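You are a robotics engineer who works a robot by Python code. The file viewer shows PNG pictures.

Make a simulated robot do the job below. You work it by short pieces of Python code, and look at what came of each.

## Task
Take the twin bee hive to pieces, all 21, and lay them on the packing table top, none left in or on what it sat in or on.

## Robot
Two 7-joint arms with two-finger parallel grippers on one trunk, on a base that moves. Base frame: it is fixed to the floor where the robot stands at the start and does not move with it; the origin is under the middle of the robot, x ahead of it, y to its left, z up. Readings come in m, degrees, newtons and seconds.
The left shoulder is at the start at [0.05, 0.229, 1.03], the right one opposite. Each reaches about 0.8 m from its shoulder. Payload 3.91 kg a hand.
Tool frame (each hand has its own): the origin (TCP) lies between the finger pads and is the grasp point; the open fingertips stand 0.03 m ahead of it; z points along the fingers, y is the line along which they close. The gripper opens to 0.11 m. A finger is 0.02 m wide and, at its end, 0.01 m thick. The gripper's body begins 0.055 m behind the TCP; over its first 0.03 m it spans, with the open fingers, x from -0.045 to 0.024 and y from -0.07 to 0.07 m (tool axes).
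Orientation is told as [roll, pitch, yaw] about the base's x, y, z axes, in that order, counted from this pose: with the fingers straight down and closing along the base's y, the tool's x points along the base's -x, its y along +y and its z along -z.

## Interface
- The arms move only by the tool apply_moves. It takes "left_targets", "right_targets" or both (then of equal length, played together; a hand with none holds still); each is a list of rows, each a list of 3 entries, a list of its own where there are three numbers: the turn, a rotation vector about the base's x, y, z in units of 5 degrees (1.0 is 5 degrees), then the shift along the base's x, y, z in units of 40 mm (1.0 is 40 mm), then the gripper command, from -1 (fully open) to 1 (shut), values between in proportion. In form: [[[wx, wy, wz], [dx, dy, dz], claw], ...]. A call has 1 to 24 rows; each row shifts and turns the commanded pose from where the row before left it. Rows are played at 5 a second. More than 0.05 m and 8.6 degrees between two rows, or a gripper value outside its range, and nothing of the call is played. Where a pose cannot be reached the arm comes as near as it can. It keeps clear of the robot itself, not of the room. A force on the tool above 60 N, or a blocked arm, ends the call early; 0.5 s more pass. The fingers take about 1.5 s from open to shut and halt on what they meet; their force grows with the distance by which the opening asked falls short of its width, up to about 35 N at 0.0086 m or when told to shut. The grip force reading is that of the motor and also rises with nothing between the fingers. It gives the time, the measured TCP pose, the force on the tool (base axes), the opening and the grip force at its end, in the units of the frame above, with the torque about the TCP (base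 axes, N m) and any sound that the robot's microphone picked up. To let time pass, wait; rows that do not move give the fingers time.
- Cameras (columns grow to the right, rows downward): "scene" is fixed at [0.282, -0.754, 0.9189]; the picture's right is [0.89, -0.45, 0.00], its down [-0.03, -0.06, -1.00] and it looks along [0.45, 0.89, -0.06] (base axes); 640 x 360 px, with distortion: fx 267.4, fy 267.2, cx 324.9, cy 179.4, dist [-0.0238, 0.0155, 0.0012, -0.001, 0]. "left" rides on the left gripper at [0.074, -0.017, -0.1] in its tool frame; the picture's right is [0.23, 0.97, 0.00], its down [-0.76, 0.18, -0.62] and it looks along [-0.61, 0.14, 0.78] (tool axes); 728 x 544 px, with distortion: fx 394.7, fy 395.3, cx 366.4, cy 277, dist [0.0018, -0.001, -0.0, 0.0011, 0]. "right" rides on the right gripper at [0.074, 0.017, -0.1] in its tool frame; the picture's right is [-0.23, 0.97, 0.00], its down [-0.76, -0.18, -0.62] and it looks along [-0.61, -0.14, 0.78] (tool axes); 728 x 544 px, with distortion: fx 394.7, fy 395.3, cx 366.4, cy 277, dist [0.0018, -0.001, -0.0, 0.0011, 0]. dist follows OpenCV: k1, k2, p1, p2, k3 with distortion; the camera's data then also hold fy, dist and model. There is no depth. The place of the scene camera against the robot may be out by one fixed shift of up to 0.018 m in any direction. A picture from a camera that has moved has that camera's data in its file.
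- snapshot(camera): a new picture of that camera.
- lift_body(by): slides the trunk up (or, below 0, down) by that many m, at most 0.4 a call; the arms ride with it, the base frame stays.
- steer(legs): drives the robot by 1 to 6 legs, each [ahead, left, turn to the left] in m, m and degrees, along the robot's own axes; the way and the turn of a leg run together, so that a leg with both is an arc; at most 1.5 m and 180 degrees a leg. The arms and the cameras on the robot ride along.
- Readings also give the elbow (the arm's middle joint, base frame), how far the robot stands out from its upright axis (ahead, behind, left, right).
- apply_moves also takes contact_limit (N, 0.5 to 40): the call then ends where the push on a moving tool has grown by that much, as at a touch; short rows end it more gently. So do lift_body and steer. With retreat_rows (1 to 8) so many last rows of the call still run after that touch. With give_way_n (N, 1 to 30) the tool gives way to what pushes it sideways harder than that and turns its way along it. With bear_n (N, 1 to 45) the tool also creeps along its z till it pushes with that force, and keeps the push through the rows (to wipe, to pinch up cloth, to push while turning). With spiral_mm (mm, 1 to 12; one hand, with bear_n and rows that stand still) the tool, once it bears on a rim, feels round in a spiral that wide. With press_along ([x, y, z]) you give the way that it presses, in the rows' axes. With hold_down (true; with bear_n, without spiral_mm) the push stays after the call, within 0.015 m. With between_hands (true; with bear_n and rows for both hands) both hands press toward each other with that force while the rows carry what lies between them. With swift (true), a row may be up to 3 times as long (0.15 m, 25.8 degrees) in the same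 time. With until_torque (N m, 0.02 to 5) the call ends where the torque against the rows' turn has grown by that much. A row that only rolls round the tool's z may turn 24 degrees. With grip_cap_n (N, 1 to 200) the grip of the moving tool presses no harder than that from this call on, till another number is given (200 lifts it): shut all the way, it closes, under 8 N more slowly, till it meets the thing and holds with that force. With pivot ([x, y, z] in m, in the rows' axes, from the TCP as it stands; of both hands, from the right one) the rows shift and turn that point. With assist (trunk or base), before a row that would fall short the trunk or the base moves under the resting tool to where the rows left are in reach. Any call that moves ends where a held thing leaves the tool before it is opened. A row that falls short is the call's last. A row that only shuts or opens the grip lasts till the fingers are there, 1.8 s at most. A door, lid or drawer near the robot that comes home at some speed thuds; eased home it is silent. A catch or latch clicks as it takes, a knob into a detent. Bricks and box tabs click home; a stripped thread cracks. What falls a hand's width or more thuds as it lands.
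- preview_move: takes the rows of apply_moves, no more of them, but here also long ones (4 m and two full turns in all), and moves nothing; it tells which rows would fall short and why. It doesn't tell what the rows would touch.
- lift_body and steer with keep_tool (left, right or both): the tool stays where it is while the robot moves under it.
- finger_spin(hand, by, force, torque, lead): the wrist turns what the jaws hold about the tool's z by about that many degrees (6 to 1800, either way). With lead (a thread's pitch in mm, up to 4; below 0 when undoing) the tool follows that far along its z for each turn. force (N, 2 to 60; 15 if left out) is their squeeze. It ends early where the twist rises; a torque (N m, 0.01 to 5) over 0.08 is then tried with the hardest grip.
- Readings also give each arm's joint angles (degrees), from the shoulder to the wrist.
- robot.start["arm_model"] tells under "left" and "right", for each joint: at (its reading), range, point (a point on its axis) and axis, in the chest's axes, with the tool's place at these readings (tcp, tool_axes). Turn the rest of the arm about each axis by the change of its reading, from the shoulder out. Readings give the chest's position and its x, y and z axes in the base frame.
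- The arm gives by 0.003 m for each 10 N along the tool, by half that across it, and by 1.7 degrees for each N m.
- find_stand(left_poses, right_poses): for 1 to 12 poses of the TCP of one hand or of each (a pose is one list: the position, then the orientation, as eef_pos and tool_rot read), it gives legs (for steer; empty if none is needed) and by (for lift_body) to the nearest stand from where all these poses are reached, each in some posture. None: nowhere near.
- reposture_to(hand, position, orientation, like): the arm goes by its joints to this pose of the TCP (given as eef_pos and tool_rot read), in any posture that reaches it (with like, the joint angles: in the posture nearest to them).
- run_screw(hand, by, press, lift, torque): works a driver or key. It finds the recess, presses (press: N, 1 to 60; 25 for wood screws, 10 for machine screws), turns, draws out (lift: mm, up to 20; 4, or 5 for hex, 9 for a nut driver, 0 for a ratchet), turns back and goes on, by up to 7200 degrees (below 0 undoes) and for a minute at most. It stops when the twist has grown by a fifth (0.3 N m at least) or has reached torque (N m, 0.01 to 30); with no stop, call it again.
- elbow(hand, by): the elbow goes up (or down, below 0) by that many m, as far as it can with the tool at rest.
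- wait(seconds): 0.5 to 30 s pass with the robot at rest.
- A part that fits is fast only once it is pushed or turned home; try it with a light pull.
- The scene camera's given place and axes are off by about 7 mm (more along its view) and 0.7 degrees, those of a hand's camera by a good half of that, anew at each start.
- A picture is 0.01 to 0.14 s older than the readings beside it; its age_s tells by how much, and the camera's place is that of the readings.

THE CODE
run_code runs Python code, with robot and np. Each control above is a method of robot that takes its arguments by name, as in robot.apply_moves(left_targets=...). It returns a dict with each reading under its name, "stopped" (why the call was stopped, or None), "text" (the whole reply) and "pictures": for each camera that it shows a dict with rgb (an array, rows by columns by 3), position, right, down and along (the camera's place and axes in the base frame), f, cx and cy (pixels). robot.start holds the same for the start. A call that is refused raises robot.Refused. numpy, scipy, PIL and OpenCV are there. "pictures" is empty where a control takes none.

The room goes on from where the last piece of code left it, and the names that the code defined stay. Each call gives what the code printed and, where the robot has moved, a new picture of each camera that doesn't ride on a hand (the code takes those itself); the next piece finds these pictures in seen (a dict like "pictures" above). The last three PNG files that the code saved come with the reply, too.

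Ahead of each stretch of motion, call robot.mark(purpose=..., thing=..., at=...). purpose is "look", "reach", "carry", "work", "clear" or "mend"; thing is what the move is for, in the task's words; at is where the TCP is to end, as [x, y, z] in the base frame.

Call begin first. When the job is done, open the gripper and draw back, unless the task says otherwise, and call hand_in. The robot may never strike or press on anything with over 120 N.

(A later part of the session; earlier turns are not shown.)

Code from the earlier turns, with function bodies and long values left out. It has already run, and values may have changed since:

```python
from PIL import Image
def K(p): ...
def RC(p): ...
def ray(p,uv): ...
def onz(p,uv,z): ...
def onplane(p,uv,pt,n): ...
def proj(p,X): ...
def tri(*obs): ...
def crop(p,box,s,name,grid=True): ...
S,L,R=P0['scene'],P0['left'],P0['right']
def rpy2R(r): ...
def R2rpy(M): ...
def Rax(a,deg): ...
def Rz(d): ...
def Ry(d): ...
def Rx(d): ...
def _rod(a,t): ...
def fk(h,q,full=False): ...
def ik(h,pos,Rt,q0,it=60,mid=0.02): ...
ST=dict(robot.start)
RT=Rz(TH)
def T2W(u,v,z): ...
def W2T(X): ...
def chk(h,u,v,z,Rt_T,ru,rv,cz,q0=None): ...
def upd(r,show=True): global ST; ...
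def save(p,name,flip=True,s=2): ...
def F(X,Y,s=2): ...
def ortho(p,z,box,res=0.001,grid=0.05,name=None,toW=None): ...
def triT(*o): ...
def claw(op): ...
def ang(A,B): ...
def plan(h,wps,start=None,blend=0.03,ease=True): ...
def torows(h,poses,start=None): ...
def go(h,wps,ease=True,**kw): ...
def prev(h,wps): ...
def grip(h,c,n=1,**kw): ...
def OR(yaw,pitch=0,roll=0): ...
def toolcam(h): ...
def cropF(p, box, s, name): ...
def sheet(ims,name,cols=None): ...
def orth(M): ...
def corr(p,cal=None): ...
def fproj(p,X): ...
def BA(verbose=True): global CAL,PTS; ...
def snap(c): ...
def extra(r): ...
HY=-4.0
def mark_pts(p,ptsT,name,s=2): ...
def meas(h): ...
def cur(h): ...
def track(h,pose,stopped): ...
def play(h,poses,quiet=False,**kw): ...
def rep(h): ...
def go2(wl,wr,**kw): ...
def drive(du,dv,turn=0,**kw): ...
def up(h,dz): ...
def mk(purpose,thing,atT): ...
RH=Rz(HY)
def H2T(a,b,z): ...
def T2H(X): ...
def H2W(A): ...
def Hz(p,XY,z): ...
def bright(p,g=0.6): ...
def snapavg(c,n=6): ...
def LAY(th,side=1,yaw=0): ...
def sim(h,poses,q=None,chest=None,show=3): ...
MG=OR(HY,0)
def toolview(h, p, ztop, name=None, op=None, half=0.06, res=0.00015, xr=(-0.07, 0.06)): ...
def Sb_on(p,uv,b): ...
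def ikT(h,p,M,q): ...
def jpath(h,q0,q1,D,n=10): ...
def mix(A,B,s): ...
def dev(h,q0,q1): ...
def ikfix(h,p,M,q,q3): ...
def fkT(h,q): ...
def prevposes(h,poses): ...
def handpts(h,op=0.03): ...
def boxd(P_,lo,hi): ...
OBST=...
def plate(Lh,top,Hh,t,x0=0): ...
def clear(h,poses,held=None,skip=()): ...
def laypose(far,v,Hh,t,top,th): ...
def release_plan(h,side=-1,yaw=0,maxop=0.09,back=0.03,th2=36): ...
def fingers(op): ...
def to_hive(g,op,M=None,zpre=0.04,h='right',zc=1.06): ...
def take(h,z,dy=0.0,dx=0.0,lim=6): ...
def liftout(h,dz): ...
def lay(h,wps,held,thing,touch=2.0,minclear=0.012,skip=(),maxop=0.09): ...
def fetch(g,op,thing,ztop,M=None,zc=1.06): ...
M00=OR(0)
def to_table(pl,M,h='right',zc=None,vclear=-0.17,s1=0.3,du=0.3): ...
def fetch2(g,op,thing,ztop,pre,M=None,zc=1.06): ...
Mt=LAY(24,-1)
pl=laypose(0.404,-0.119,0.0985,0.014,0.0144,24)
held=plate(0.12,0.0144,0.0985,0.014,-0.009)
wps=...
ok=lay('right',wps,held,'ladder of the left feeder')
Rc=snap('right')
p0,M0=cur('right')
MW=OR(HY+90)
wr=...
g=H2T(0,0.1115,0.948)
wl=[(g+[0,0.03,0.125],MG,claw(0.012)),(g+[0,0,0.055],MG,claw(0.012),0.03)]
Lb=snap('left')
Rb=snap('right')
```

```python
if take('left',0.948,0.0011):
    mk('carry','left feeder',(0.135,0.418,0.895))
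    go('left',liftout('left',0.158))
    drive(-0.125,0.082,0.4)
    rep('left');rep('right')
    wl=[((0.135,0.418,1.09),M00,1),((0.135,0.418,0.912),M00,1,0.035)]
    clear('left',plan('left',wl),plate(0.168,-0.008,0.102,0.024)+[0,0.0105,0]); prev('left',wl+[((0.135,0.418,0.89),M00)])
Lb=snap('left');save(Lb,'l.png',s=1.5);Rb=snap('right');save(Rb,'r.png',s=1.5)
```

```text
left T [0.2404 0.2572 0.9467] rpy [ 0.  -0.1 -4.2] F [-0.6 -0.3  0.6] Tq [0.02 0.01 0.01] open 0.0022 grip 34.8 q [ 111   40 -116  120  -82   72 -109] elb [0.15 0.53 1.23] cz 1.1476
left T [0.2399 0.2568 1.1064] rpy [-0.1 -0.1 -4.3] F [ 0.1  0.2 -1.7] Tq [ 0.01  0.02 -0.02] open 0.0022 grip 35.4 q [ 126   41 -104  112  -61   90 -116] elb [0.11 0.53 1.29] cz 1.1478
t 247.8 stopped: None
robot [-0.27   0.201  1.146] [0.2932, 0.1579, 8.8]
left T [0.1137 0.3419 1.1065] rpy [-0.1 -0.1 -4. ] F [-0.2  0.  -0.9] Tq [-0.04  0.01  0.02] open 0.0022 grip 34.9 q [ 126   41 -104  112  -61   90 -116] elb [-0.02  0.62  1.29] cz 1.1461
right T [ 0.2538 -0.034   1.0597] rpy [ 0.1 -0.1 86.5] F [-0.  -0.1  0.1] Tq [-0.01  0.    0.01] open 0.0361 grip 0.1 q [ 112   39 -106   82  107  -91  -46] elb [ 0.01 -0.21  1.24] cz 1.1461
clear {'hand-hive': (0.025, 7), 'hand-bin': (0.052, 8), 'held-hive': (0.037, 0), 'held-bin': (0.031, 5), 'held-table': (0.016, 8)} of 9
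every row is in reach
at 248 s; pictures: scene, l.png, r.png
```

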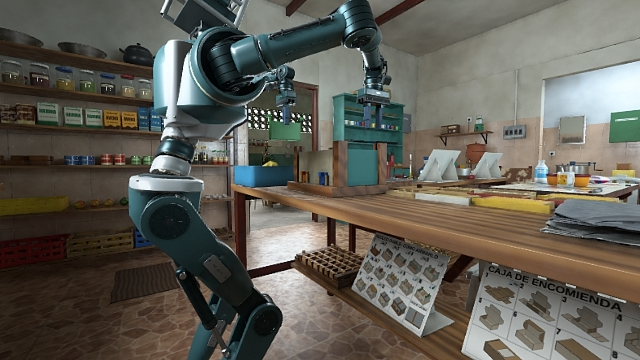

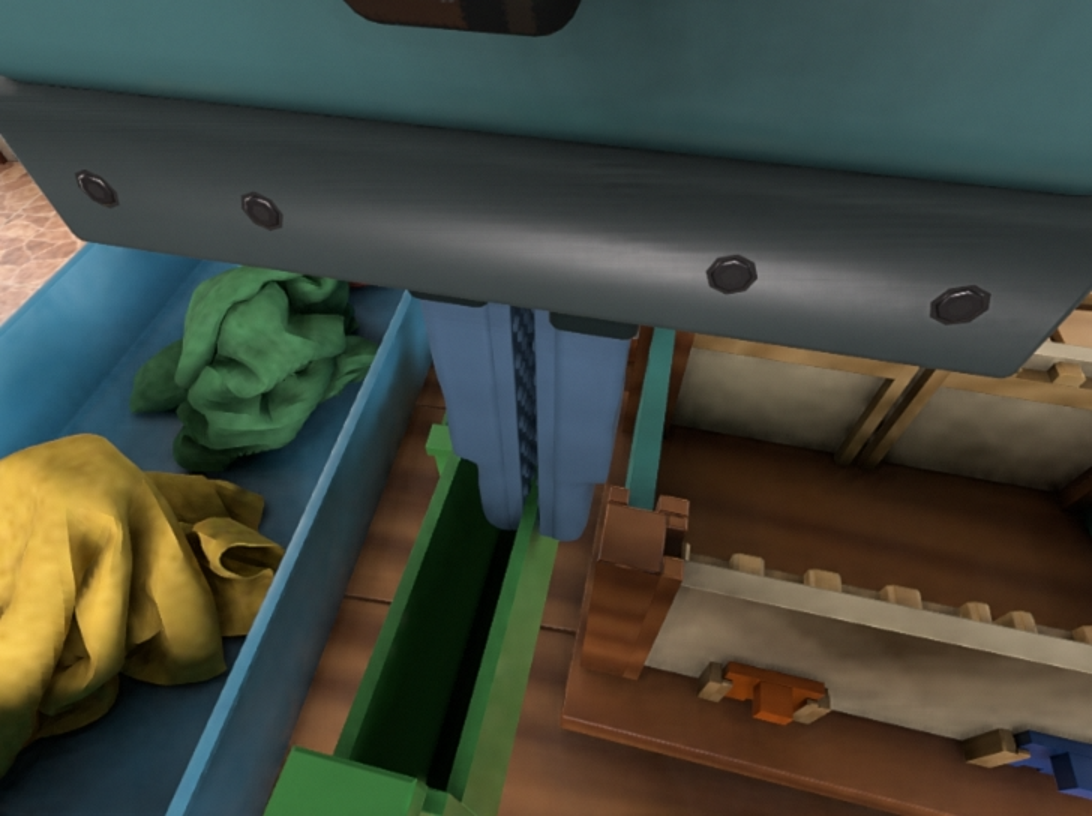

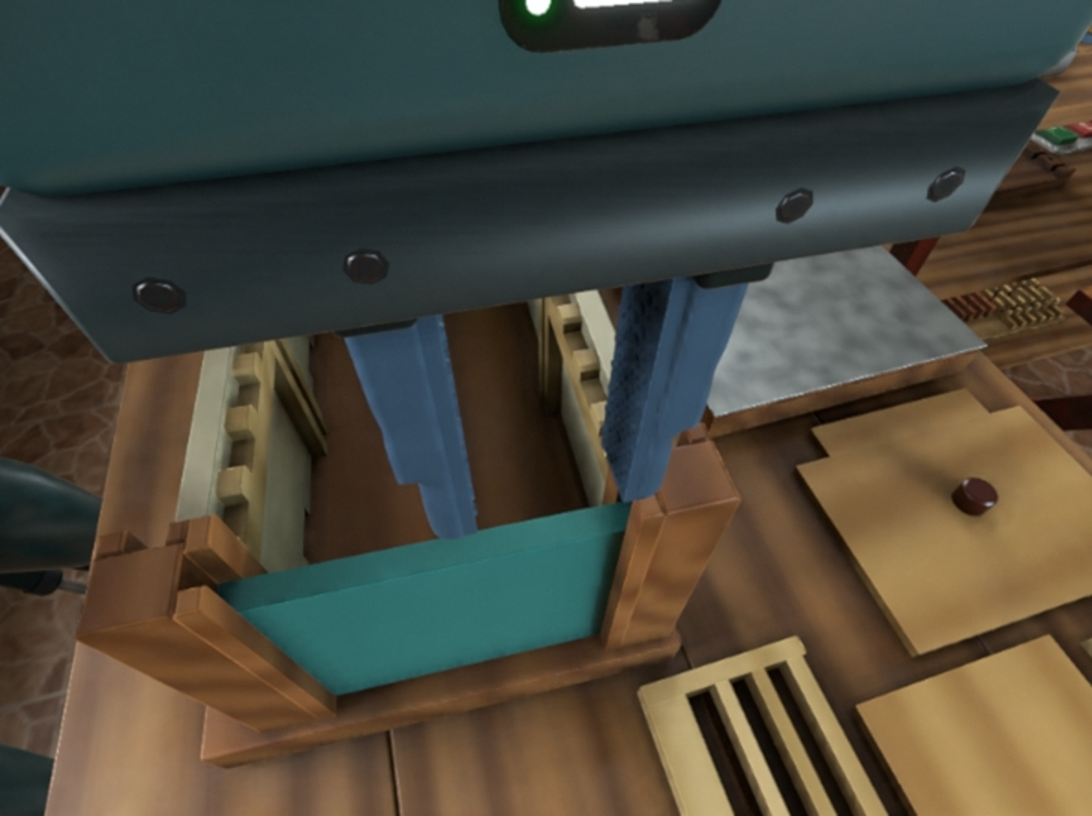

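```python
Lgate=Lb
gb=H2T(0.086,0.0005,0.9695)
wr=[(gb+[0,-0.02,0.085],MW,claw(0.034)),(gb+[0,0,0.045],MW,claw(0.034),0.03)]
r=prev('right',wr+[(gb,MW),(gb+[0,0,0.175],MW)])
go2(wl,wr)
go('left',[(up('left',-0.025),None,1,0.004)],ease=False,contact_limit=2.5)
Rb=snap('right');toolview('right',Rb,0.9615,'o.png');save(Rb,'r.png',s=1.5)
Lb=snap('left');save(Lb,'l.png',s=1.5)
```

```text
every row is in reach
left T [0.1336 0.4217 0.9091] rpy [ 0.2  0.1 -0.2] F [ 1.1 -0.4 -1.4] Tq [-0.03 -0.02 -0.01] open 0.0022 grip 34.8 q [ 106   52 -119  116  -88   72 -118] elb [-0.01  0.66  1.2 ] cz 1.1493
right T [0.3191 0.1409 1.0134] rpy [ 0.2  0.1 85.8] F [-0.2  0.2  0.2] Tq [ 0.02 -0.01 -0.03] open 0.035 grip 0.0 q [ 102    6 -105   49  108  -88  -45] elb [ 0.08 -0.04  1.21] cz 1.1493
STOPPED stopped in row 6 (left hand): the force on the tool changed by as much as was asked; the c
left T [0.1338 0.4191 0.8949] rpy [ 0.2  0.  -0.2] F [-0.   0.6 -0.1] Tq [ 0.05 -0.08 -0.02] open 0.0022 grip 35.1 q [ 104   51 -120  116  -90   70 -117] elb [-0.01  0.66  1.19] cz 1.1493
at 252 s; pictures: scene, o.png, r.png, l.png
```

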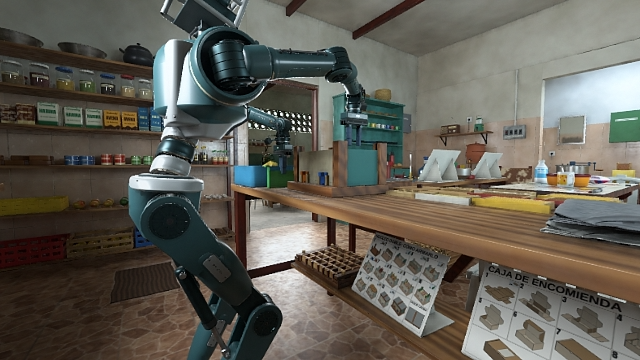

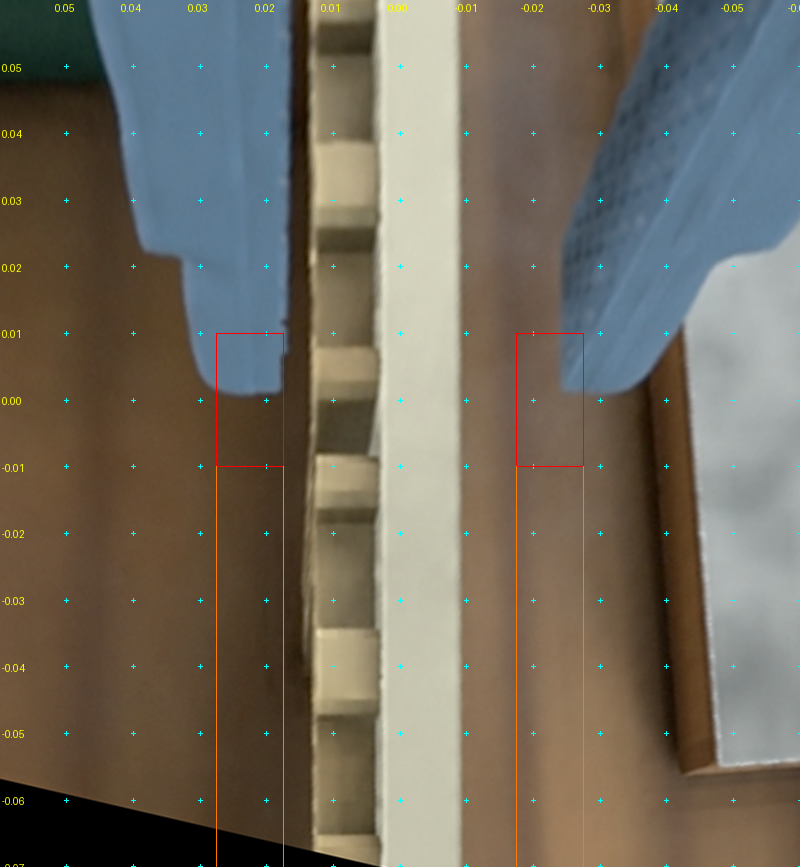

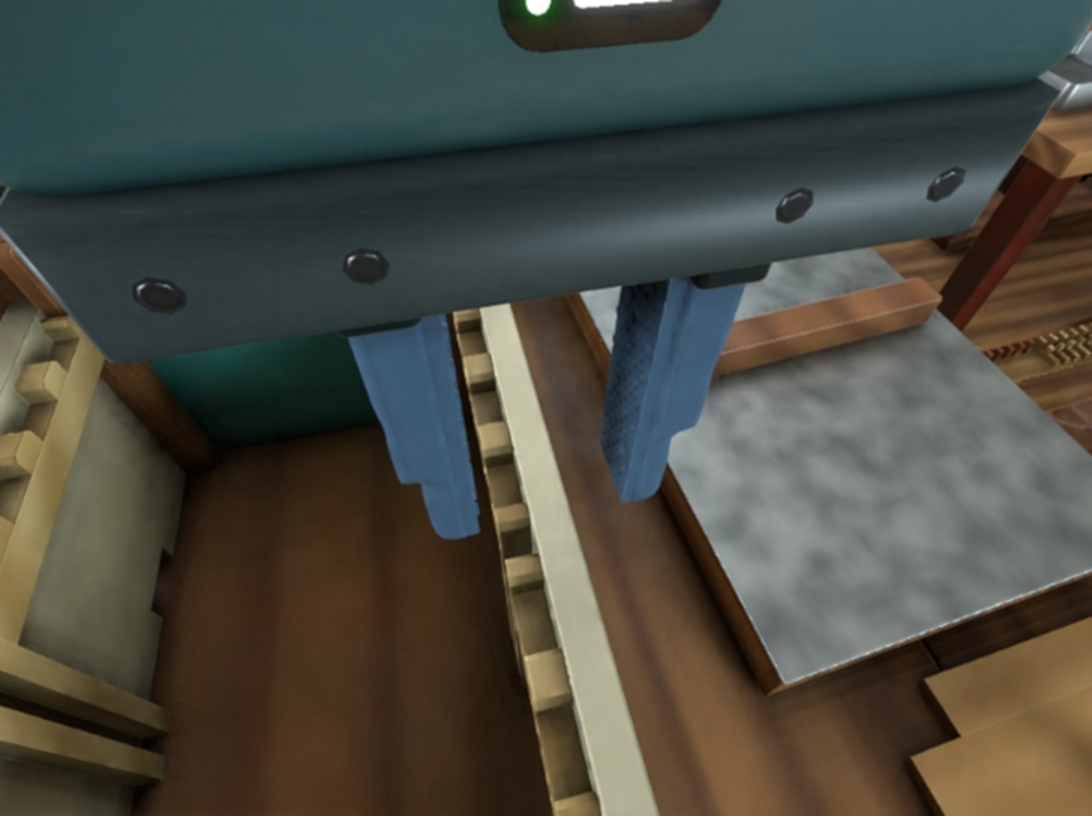

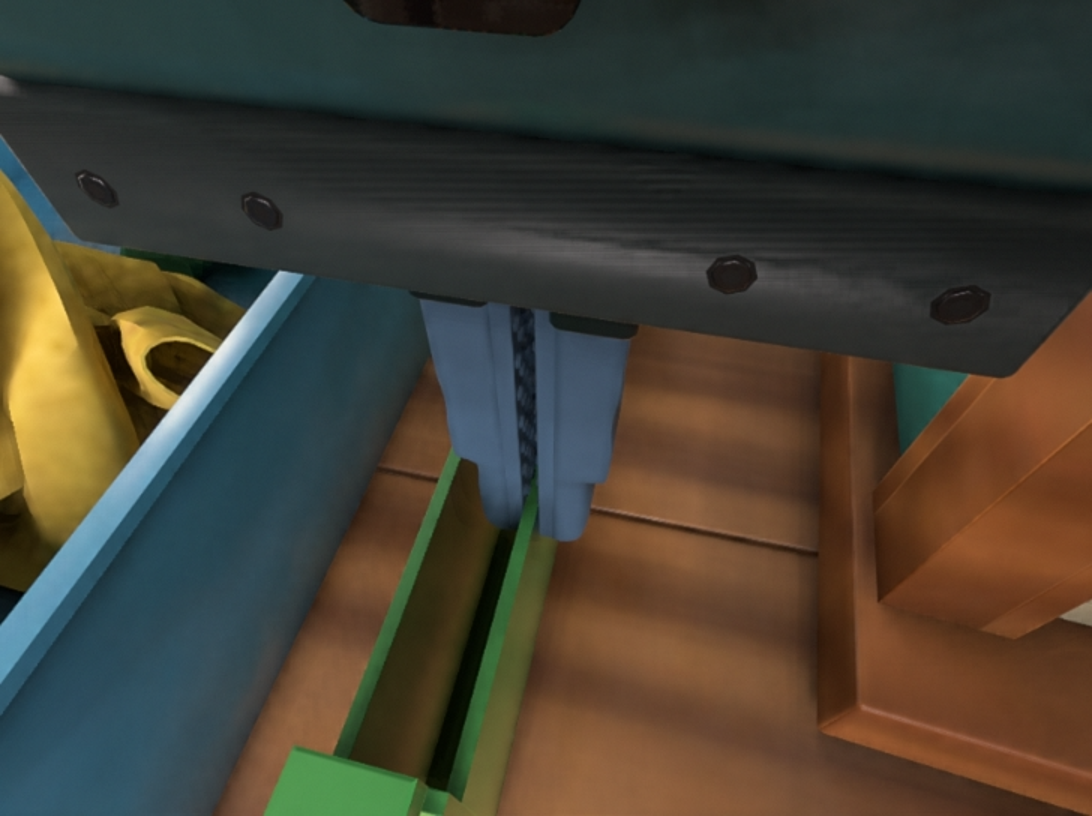

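```python
mk('clear','left feeder',(0.08,0.46,1.06))
grip('left',claw(0.0105))
go('left',[(up('left',0.035),None,None,0.012),(up('left',0.09),None,None,0.035),((0.085,0.45,1.06),MG,claw(0.03))])
Lb=snap('left');save(Lb,'l.png',s=1.5)
mk('reach','back wall',gb)
if take('right',0.9695,0.002):
    mk('carry','back wall',(0.16,-0.36,0.86))
    go('right',[(up('right',0.015),None,1,0.008),(up('right',0.15),None,1,0.02),(up('right',0.178),None,1,0.03)])
Sb=snap('scene');crop(Sb,(300,60,440,210),7,'s.png');Rb=snap('right');save(Rb,'r.png',s=1.5)
```

```text
left T [0.134  0.4193 0.8949] rpy [-0.1  0.1 -0.1] F [ 0.5  0.2 -0.3] Tq [0.   0.02 0.  ] open 0.01 grip 0.0 q [ 104   52 -120  116  -90   70 -118] elb [-0.01  0.66  1.19] cz 1.1493
left T [0.0856 0.4523 1.0593] rpy [-0.   0.2 -3.7] F [-0.1 -0.3  0.4] Tq [-0.03 -0.   -0.02] open 0.0326 grip 0.0 q [ 124   64 -108  124  -70   93 -125] elb [-0.09  0.7   1.23] cz 1.1497
right T [0.3178 0.1424 0.971 ] rpy [ 0.2 -0.1 85.7] F [ 0.8  0.1 -0.1] Tq [ 0.01 -0.04 -0.02] open 0.0214 grip 35.2 q [  98    7 -105   52  105  -84  -43] elb [ 0.08 -0.05  1.19] cz 1.1497
right T [0.3173 0.1422 1.1477] rpy [ 0.3 -0.1 85.7] F [ 0.  -0.5 -2.5] Tq [ 0.01  0.05 -0.03] open 0.0214 grip 34.6 q [ 112   -1  -98   32  108 -104  -52] elb [ 0.07 -0.    1.26] cz 1.1488
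at 261 s; pictures: scene, l.png, s.png, r.png
```

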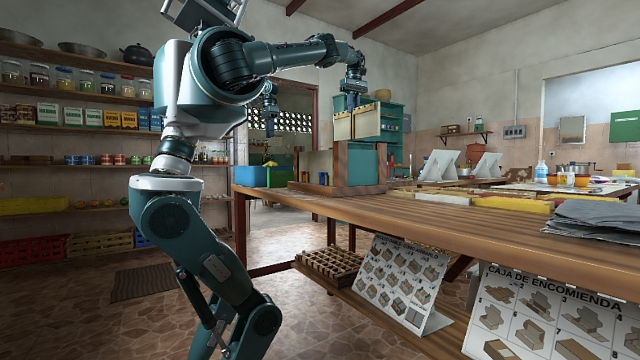

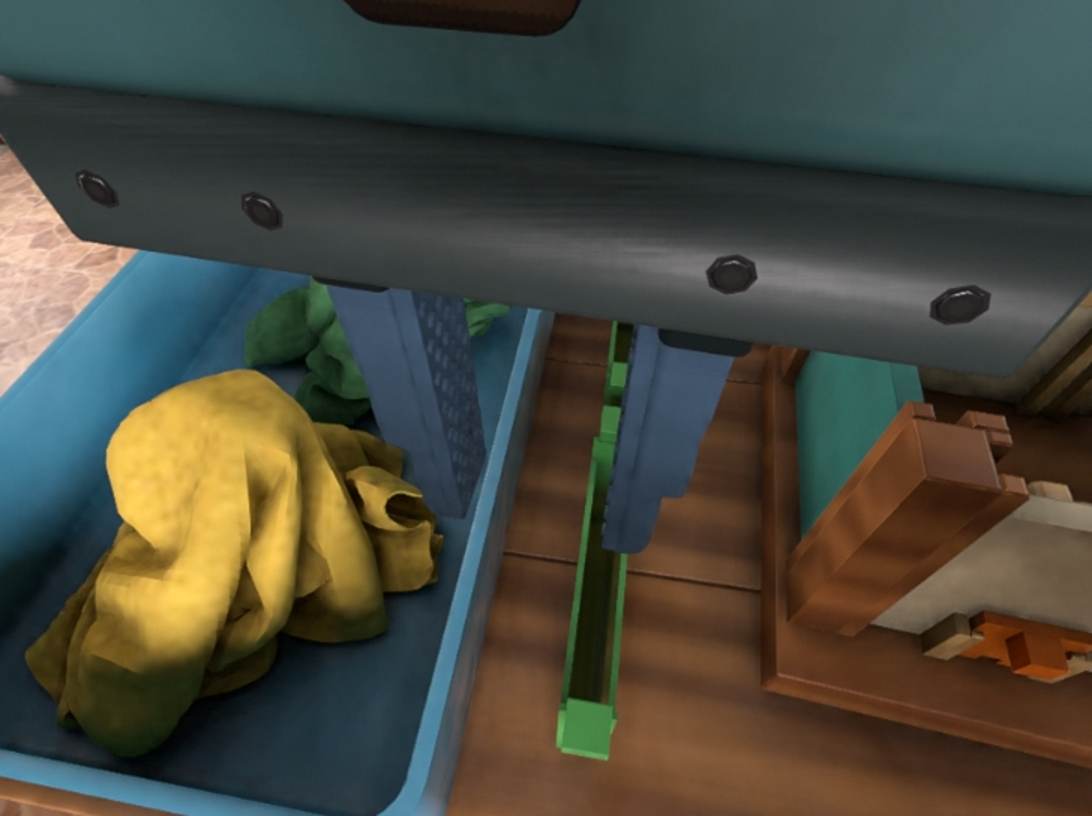

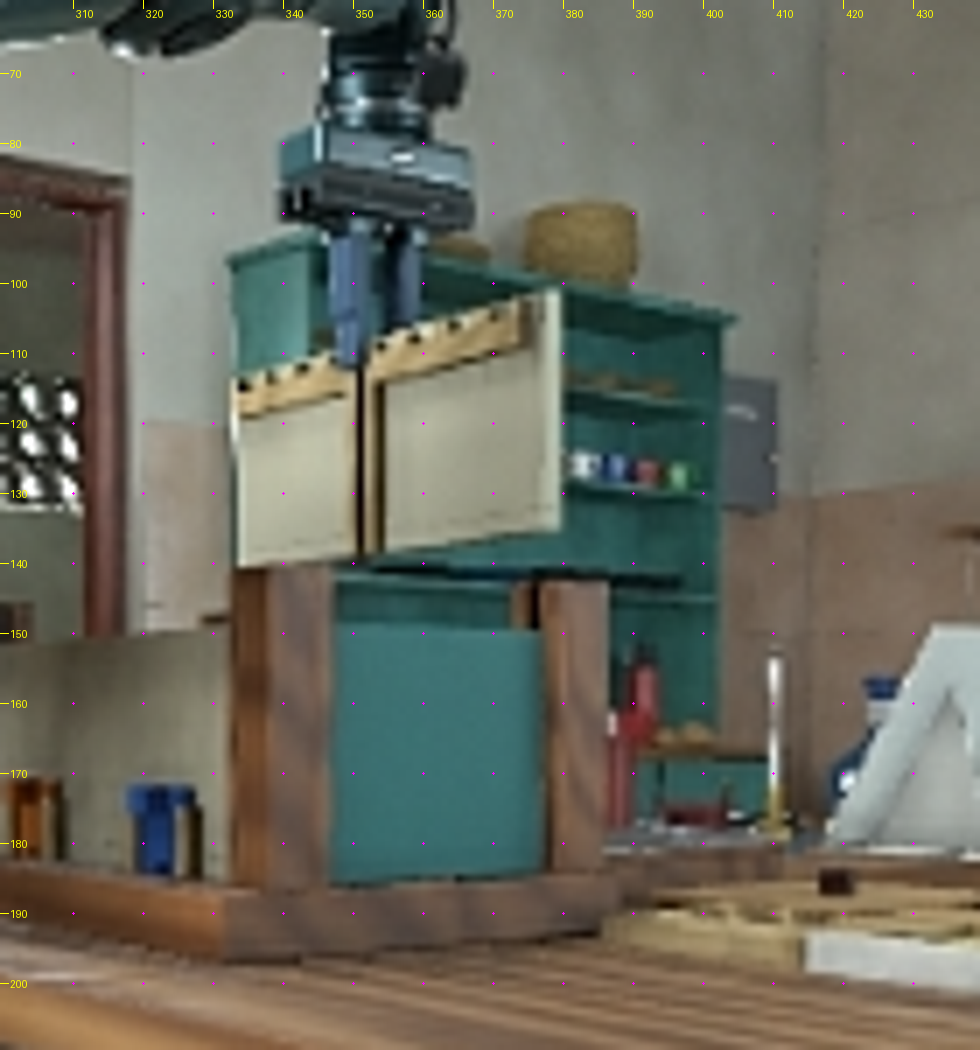

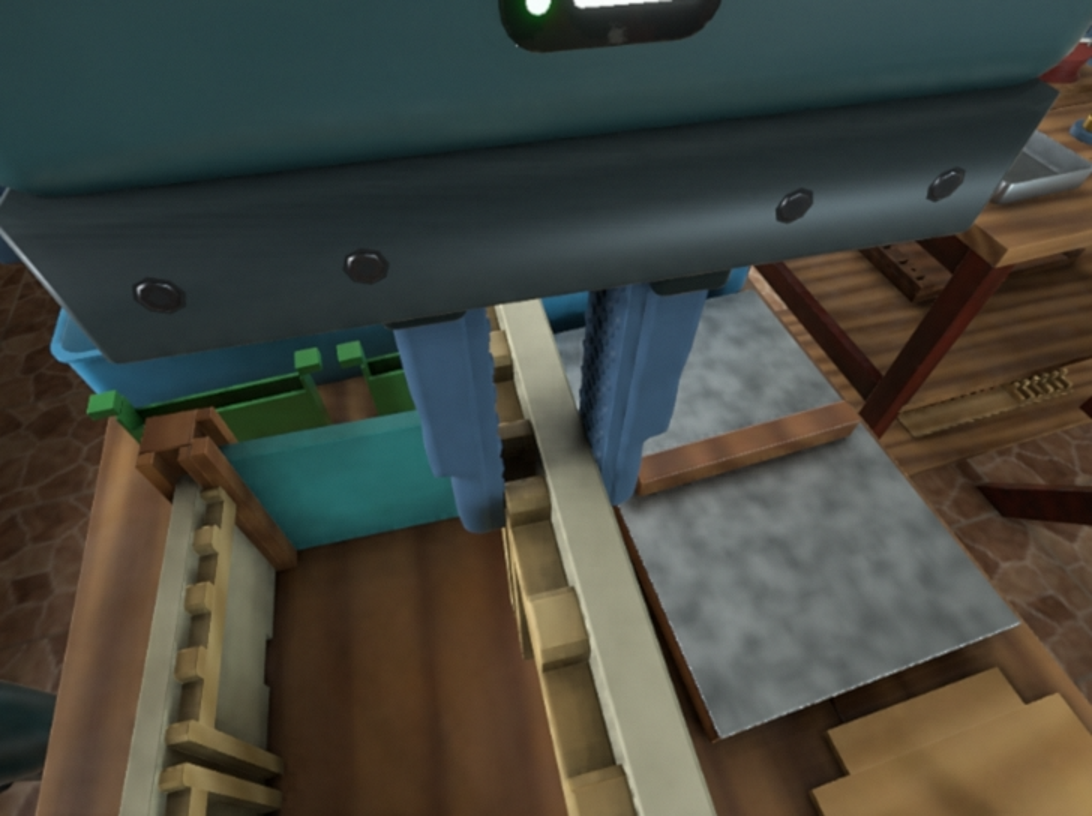

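```python
def Sa_on(p,uv,a): return T2H(W2T(onplane(p,uv,T2W(*H2T(a,0,0)),RT@RH[:,0]))).round(4)
print([Sb_on(Sb,uv,-0.143) for uv in [(377.5,100.5),(377.5,135.3)]])
WH=0.128
Mt=LAY(21,-1); pl=laypose(0.284,-0.365,WH,0.022,0.0085,21); held=plate(0.288,0.0085,WH,0.022); print(pl)
wps=[((0.27,-0.21,1.15),mix(MW,Mt,0.3),1),(pl+[0.01,0,0.13],mix(MW,Mt,0.85),1),(pl+[-0.002,0,0.05],Mt,1,0.035),(pl+[0,0,0.006],Mt,1,0.02)]
clear('right',plan('right',wps),held)
gs=H2T(0,0.1565,0.9665)
back=[(pl+[0,0,-0.004],Mt),(pl+[-0.02,0,0.002],LAY(33,-1)),(pl+[-0.02,0.01,0.05],LAY(35,-1)),((0.2,-0.25,1.0),LAY(45,-1)),((0.22,-0.05,1.06),mix(LAY(45,-1),MG,0.6)),(gs+[0,0,0.09],MG),(gs,MG),(gs+[0,0,0.178],MG),((0.25,-0.1,1.15),mix(MG,Mt,0.4)),((0.17,-0.14,0.95),Mt),((0.157,-0.13,0.85),Mt)]
prev('right',wps+back); q=sim('right',plan('right',wps))
```

```text
[array([ 0.096 , -0.143 ,  1.1458]), array([ 0.0977, -0.143 ,  1.0184])]
[ 0.16050832 -0.365       0.86118661]
clear {'hand-table': (0.02, 20), 'held-hive': (0.025, 1), 'held-cloth': (0.016, 19), 'held-table': (0.006, 20)} of 21
right hand would fall short: row 4, 5, 6, 9, 10, 11, 12, 13, 14, 15 (row 4: joint 3 at its end (1 is at the shoulder); short by 0.031 m and 0.0 degrees; another posture of the arm reaches the last pose; with assist the robot looks for a place from which the rows are in reach)
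0 [0.315 0.127 1.148] [ 112.    3.  -97.   39.  108. -103.  -50.] dq 7.0 0.0 elb [ 0.07 -0.03  1.26]
3 [0.3   0.012 1.149] [115.  27. -98.  66. 104. -97. -48.] dq 7.0 0.0 elb [ 0.04 -0.16  1.27]
6 [ 0.284 -0.108  1.149] [117.  47. -99.  78.  98. -93. -56.] dq 6.0 0.0 elb [-0.02 -0.24  1.25]
9 [ 0.262 -0.221  1.136] [117.  65. -98.  85.  92. -85. -68.] dq 7.0 0.0 elb [-0.09 -0.3   1.22]
12 [ 0.213 -0.299  1.058] [ 109.   91. -100.  103.   82.  -58.  -74.] dq 11.0 0.0 elb [-0.21 -0.34  1.15]
15 [ 0.169 -0.364  0.975] [ 102.  106. -113.  103.   90.  -19.  -96.] dq 13.0 0.0 elb [-0.29 -0.33  1.13]
18 [ 0.159 -0.365  0.891] [ 123.  110. -145.   98.  154.   -4. -170.] dq 42.0 0.0071 elb [-0.29 -0.32  1.08]
19 [ 0.16  -0.365  0.874] [ 121.  109. -145.   98.  154.   -3. -170.] dq 2.0 0.0161 elb [-0.29 -0.32  1.09]
20 [ 0.161 -0.365  0.867] [ 120.  109. -145.   98.  155.   -3. -170.] dq 1.0 0.0197 elb [-0.29 -0.33  1.09]
at 261 s; pictures: scene
```

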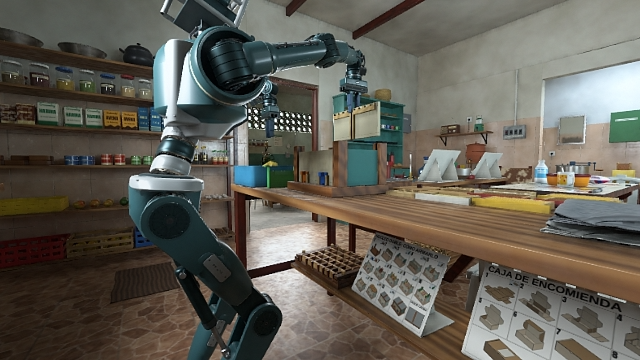

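```python
pl=laypose(0.284,-0.194,WH,0.022,0.0085,21)
wps=[((0.25,-0.20,1.15),mix(MW,Mt,0.3),1),(pl+[0.015,-0.02,0.15],mix(MW,Mt,0.85),1),(pl+[-0.002,-0.004,0.05],Mt,1,0.035),(pl+[0,0,0.006],Mt,1,0.02)]
clear('right',plan('right',wps),held)
back=[(pl+[0,0,-0.004],Mt),(pl+[-0.02,0,0.002],LAY(33,-1)),(pl+[-0.02,0.0,0.05],LAY(37,-1)),((0.17,-0.17,1.0),mix(LAY(37,-1),MG,0.25)),((0.2,-0.05,1.06),mix(LAY(37,-1),MG,0.7)),(gs+[0,0,0.09],MG),(gs,MG),(gs+[0,0,0.178],MG)]
prev('right',wps+back); q=sim('right',plan('right',wps))
```

```text
clear {'hand-table': (0.02, 19), 'held-hive': (0.019, 19), 'held-base': (0.012, 19), 'held-table': (0.006, 19)} of 20
every row is in reach
0 [0.314 0.127 1.148] [ 112.    4.  -97.   40.  108. -103.  -49.] dq 8.0 0.0 elb [ 0.07 -0.03  1.26]
3 [0.291 0.009 1.149] [116.  29. -98.  70. 104. -96. -47.] dq 8.0 0.0 elb [ 0.03 -0.17  1.27]
6 [ 0.267 -0.113  1.149] [118.  50. -98.  83.  98. -93. -54.] dq 7.0 0.0 elb [-0.03 -0.26  1.25]
9 [ 0.237 -0.202  1.125] [118.  70. -98.  97.  89. -82. -61.] dq 9.0 0.0 elb [-0.11 -0.31  1.2 ]
12 [ 0.191 -0.211  1.041] [ 107.   94. -104.  124.   61.  -51.  -49.] dq 12.0 0.0 elb [-0.23 -0.34  1.14]
15 [ 0.164 -0.203  0.945] [ 103.  100. -130.  128.   -3.  -30.   -4.] dq 25.0 0.0 elb [-0.26 -0.34  1.13]
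18 [ 0.16  -0.195  0.874] [  97.   87. -144.  121.  -41.  -41.   35.] dq 7.0 0.0 elb [-0.2  -0.34  1.14]
19 [ 0.161 -0.194  0.867] [  94.   86. -142.  120.  -42.  -42.   37.] dq 3.0 0.0 elb [-0.19 -0.34  1.14]
at 261 s; pictures: scene
```

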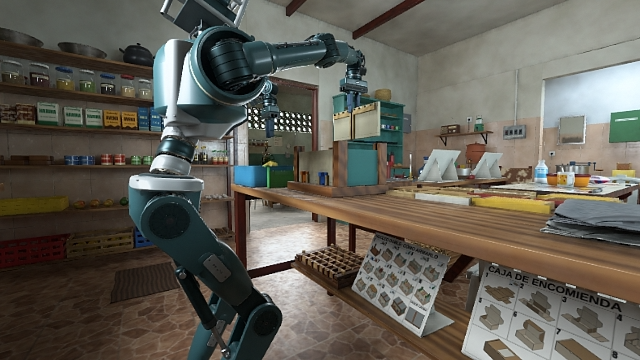

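```python
mk('carry','back wall',pl)
ok=lay('right',wps,held,'back wall',touch=2.2)
Rb=snap('right');Sb=snap('scene')
if ok:
    op,w=release_plan('right',th2=34,back=0.03); go('right',w)
Rc=snap('right');sheet([Image.fromarray(np.rot90(Rb['rgb'],-1)),Image.fromarray(np.rot90(Rc['rgb'],-1))],'r.png');crop(Sb,(310,130,560,250),4.5,'a.png');crop(snap('scene'),(310,130,560,250),4.5,'s.png')
```

```text
clear {'hand-table': (0.02, 19), 'held-hive': (0.019, 19), 'held-base': (0.012, 19), 'held-table': (0.006, 19)} of 20
every row is in reach
right T [ 0.1615 -0.1939  0.8683] rpy [-68.8  -0.1  90.2] F [-0.7 -0.8 -1.6] Tq [-0.02  0.14  0.01] open 0.0214 grip 35.2 q [ 101   86 -148  120  -42  -41   37] elb [-0.19 -0.34  1.13] cz 1.1461
STOPPED stopped in row 4 (right hand): the force on the tool changed by as much as was asked; the 
right T [ 0.1604 -0.1952  0.8579] rpy [-69.2  -0.1  90.2] F [ 0.1 -0.9 -0.7] Tq [ 0.02 -0.03  0.  ] open 0.0214 grip 35.4 q [  88   85 -137  119  -44  -43   40] elb [-0.19 -0.34  1.13] cz 1.1479
right T [ 0.1605 -0.1952  0.8578] rpy [-69.2  -0.1  90.2] F [ 0.1 -0.  -1.2] Tq [-0.01 -0.01  0.01] open 0.0714 grip 1.2 q [  88   85 -137  119  -44  -43   40] elb [-0.19 -0.34  1.13] cz 1.1479
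right T [ 0.1444 -0.1968  0.8617] rpy [-55.7  -0.   89.9] F [ 0.2 -0.2  0.6] Tq [-0.   -0.01  0.01] open 0.0713 grip 0.0 q [  93   92 -132  124  -10  -32    7] elb [-0.22 -0.34  1.13] cz 1.1479
at 270 s; pictures: scene, r.png, a.png, s.png
```

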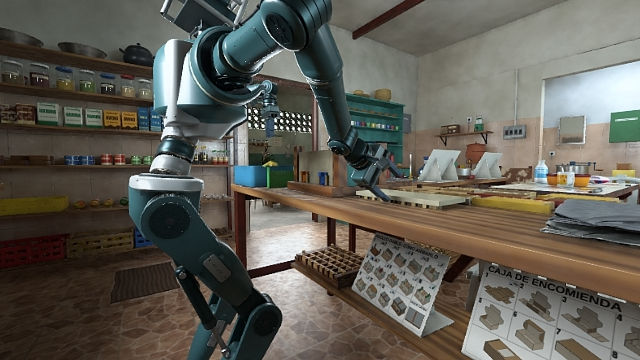

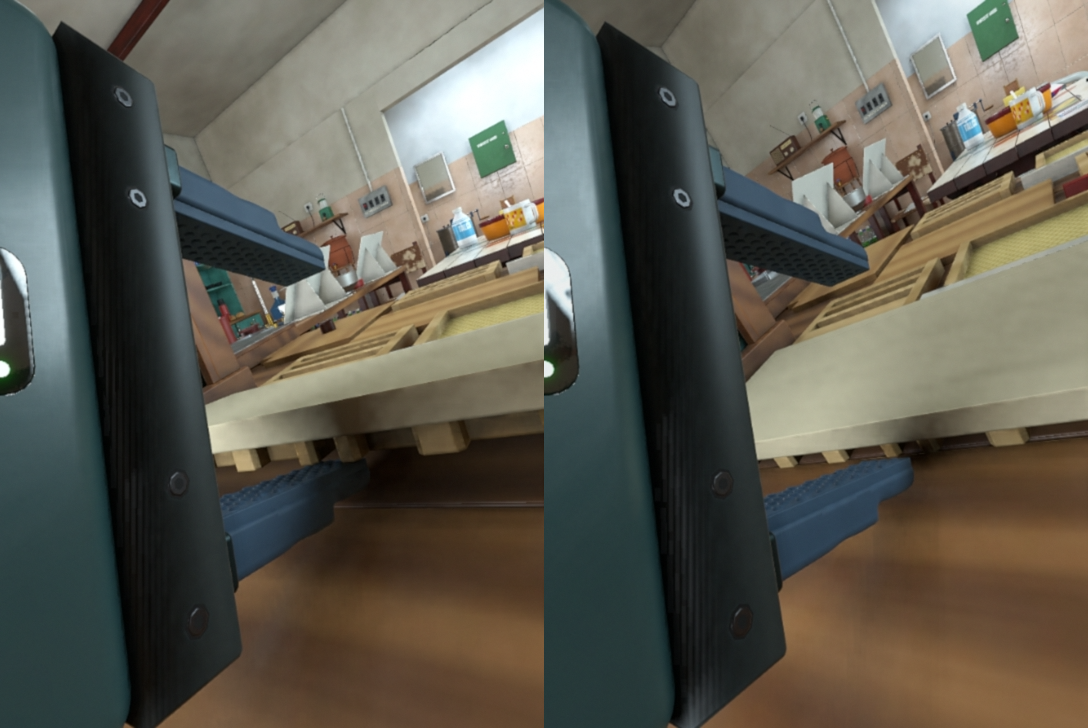

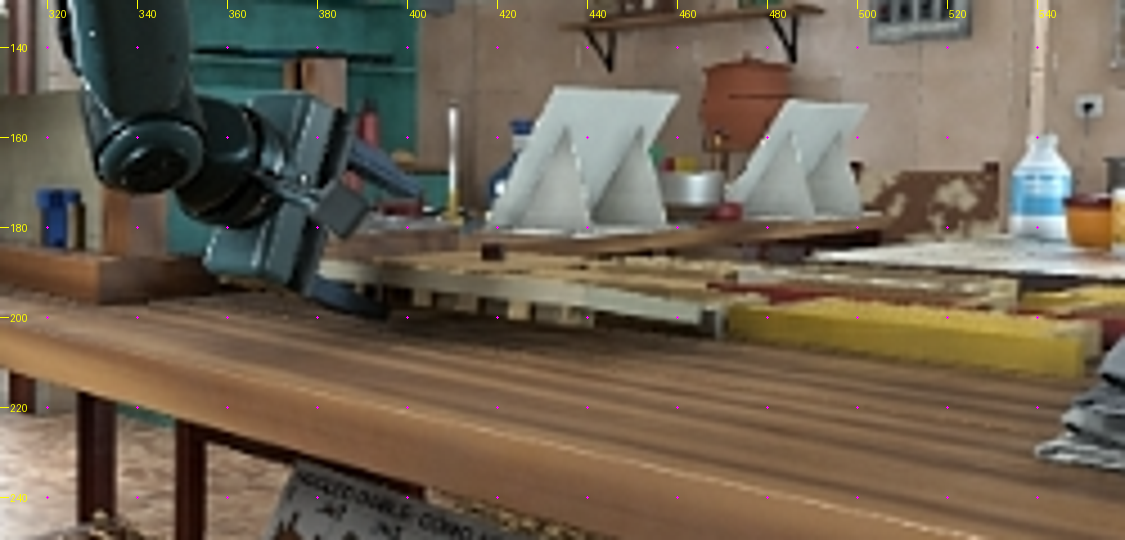

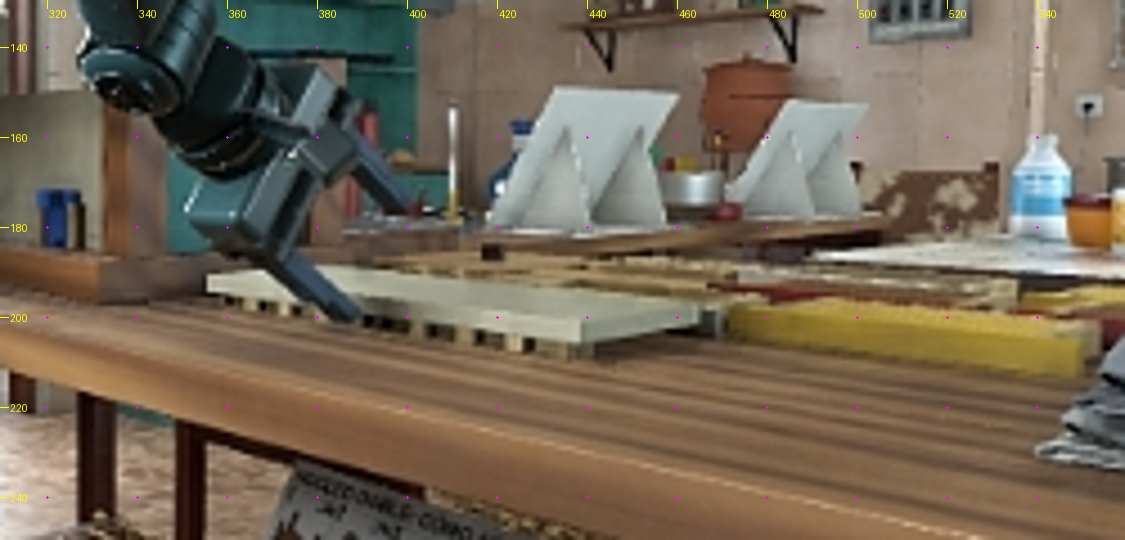

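```python
Lg2=snapavg('left'); Lgate=corr(Lgate)
sheet([cropF(bright(Lgate,0.8),(910,860,1130,1000),4,None),cropF(bright(Lg2,0.8),(1216,790,1436,930),4,None),cropF(bright(Lgate,0.8),(1236,948,1456,1088),4,None),cropF(bright(corr(L),0.8),(740,490,960,630),4,None)],'a.png',2)
```

```text
at 270 s; pictures: a.png
```

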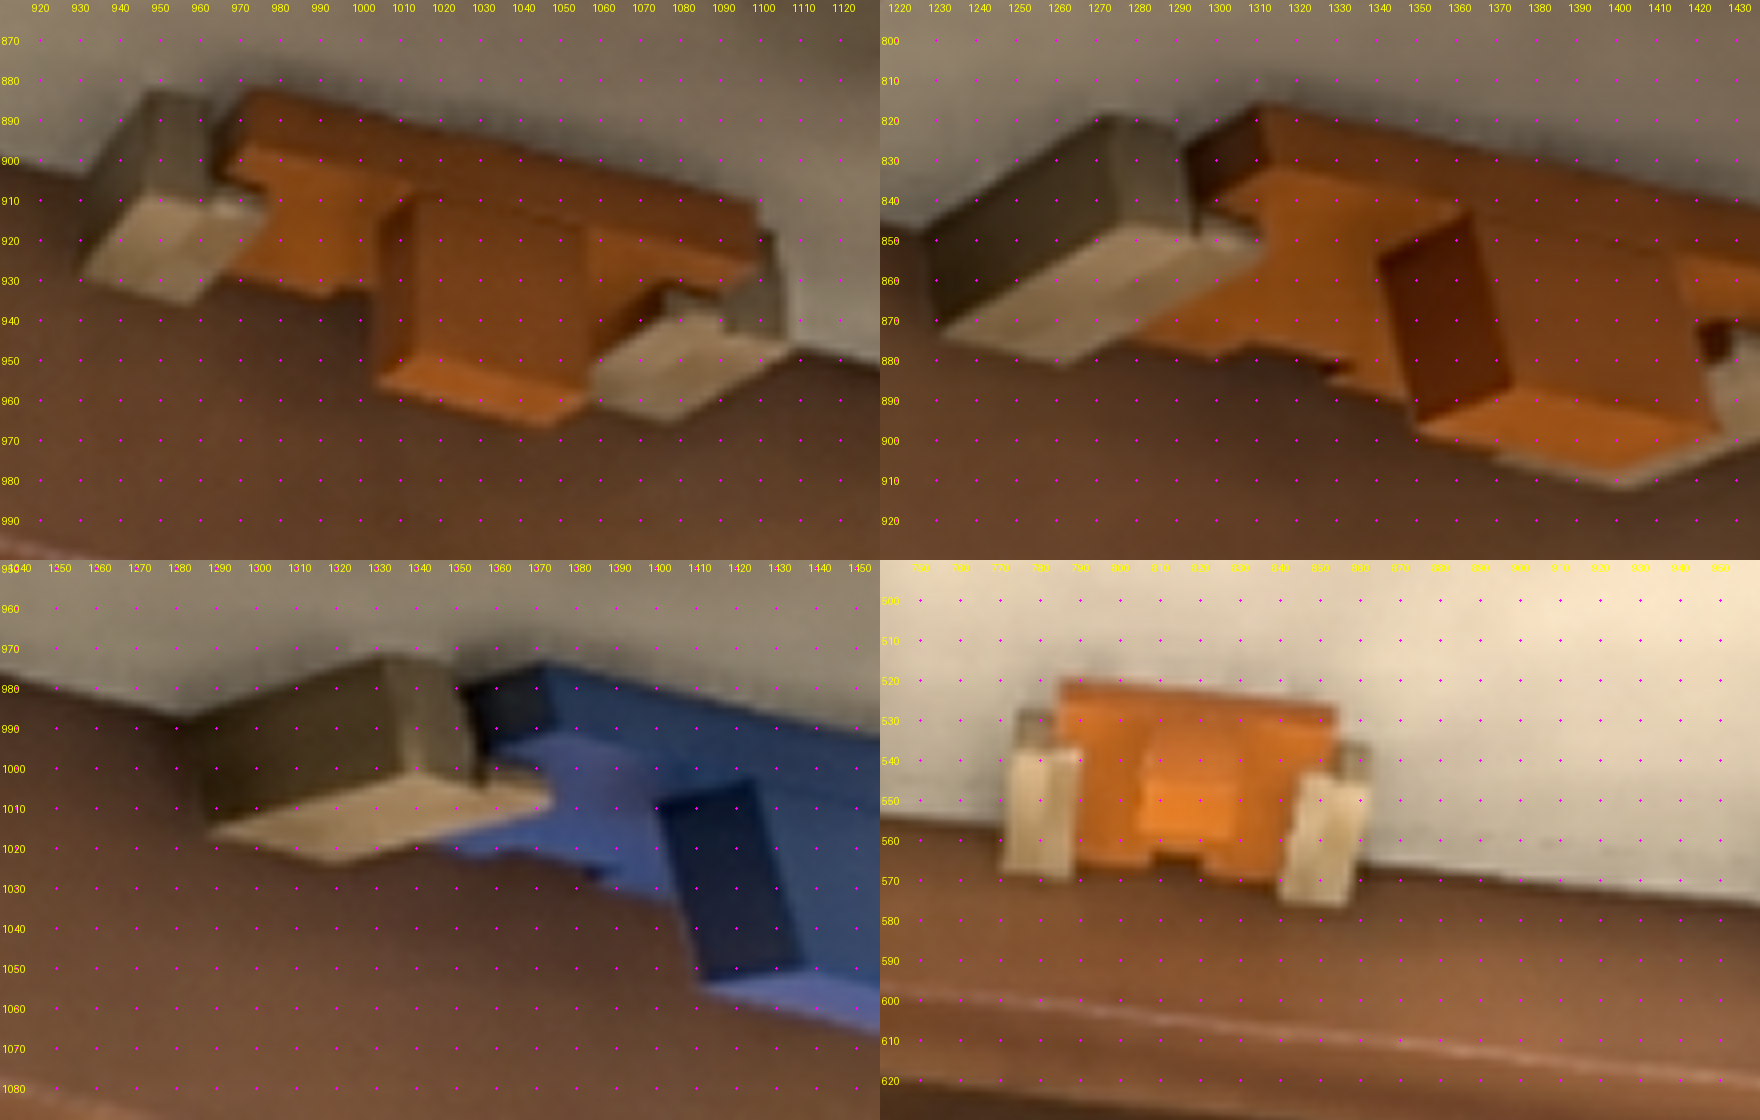

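```python
L0c=corr(L);R0c=corr(R)
def triH(*o):
    X,e=tri(*o); return T2H(W2T(X)).round(4),[list(x) for x in e]
print('knob top front left',triH((Lgate,F(1014,949)),(Lg2,F(1374,887)),(L0c,F(805.5,544.5)),(R0c,(686,223.5))))
print('knob top front right',triH((Lgate,F(1057,959)),(Lg2,F(1427,898)),(L0c,F(829.5,546.5)),(R0c,(671.5,227))))
print('knob bot front left',triH((Lgate,F(1003,956)),(Lg2,F(1349,897)),(L0c,F(804.5,558))))
print('knob top root left',triH((Lgate,F(1014,909)),(Lg2,F(1364,843))))
print('plate top front left',triH((Lgate,F(973,896)),(Lg2,F(1314,831))))
print('plate top back left',triH((Lgate,F(974,882)),(Lg2,F(1310,815)),(L0c,F(785,519.5))))
print('guide top front outer',triH((Lgate,F(946,909)),(Lg2,F(1276,846)),(L0c,F(773,537))))
print('guide top front inner',triH((Lgate,F(976,914)),(Lg2,F(1312,852)),(L0c,F(790.5,538))))
print('guide bot front outer',triH((Lgate,F(930,929)),(Lg2,F(1230,874)),(L0c,F(770,568))))
for z in (0.880,): print('blue knob',Hz(Lgate,(1437,1049),z),Hz(L0c,(2*(727.5-219),2*(543.5-262)),z),Hz(L0c,(2*(727.5-206.5),2*(543.5-260.5)),z))
```

```text
knob top front left (array([-0.1191,  0.0814,  0.8797]), [[np.float64(1.7), np.float64(-0.0)], [np.float64(-1.8), np.float64(-0.6)], [np.float64(0.2), np.float64(0.6)], [np.float64(-0.8), np.float64(-0.1)]])
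knob top front right (array([-0.1188,  0.0654,  0.8794]), [[np.float64(1.1), np.float64(-0.0)], [np.float64(-1.3), np.float64(-0.5)], [np.float64(0.2), np.float64(0.4)], [np.float64(-0.6), np.float64(-0.1)]])
knob bot front left (array([-0.1176,  0.0801,  0.8623]), [[np.float64(0.7), np.float64(0.2)], [np.float64(-0.0), np.float64(-0.7)], [np.float64(-0.4), np.float64(0.3)]])
knob top root left (array([-0.1029,  0.0793,  0.8761]), [[np.float64(0.2), np.float64(0.8)], [np.float64(-0.4), np.float64(-0.8)]])
plate top front left (array([-0.1014,  0.0946,  0.8747]), [[np.float64(0.1), np.float64(0.4)], [np.float64(-0.2), np.float64(-0.4)]])
plate top back left (array([-0.0968,  0.0957,  0.8766]), [[np.float64(1.4), np.float64(0.4)], [np.float64(-0.5), np.float64(-0.8)], [np.float64(-0.6), np.float64(0.2)]])
guide top front outer (array([-0.1061,  0.1036,  0.8665]), [[np.float64(0.7), np.float64(0.6)], [np.float64(-0.8), np.float64(-0.3)], [np.float64(-0.1), np.float64(-0.2)]])
guide top front inner (array([-0.1054,  0.0915,  0.8665]), [[np.float64(0.3), np.float64(0.5)], [np.float64(-0.5), np.float64(-0.2)], [np.float64(0.0), np.float64(-0.2)]])
guide bot front outer (array([-0.1062,  0.1034,  0.8315]), [[np.float64(1.1), np.float64(-0.0)], [np.float64(-0.1), np.float64(-0.4)], [np.float64(-0.6), np.float64(0.3)]])
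blue knob [-0.1188 -0.0631  0.88  ] [-0.1186 -0.0577  0.88  ] [-0.1191 -0.0737  0.88  ]
at 270 s; pictures: none, as the robot has not moved
```

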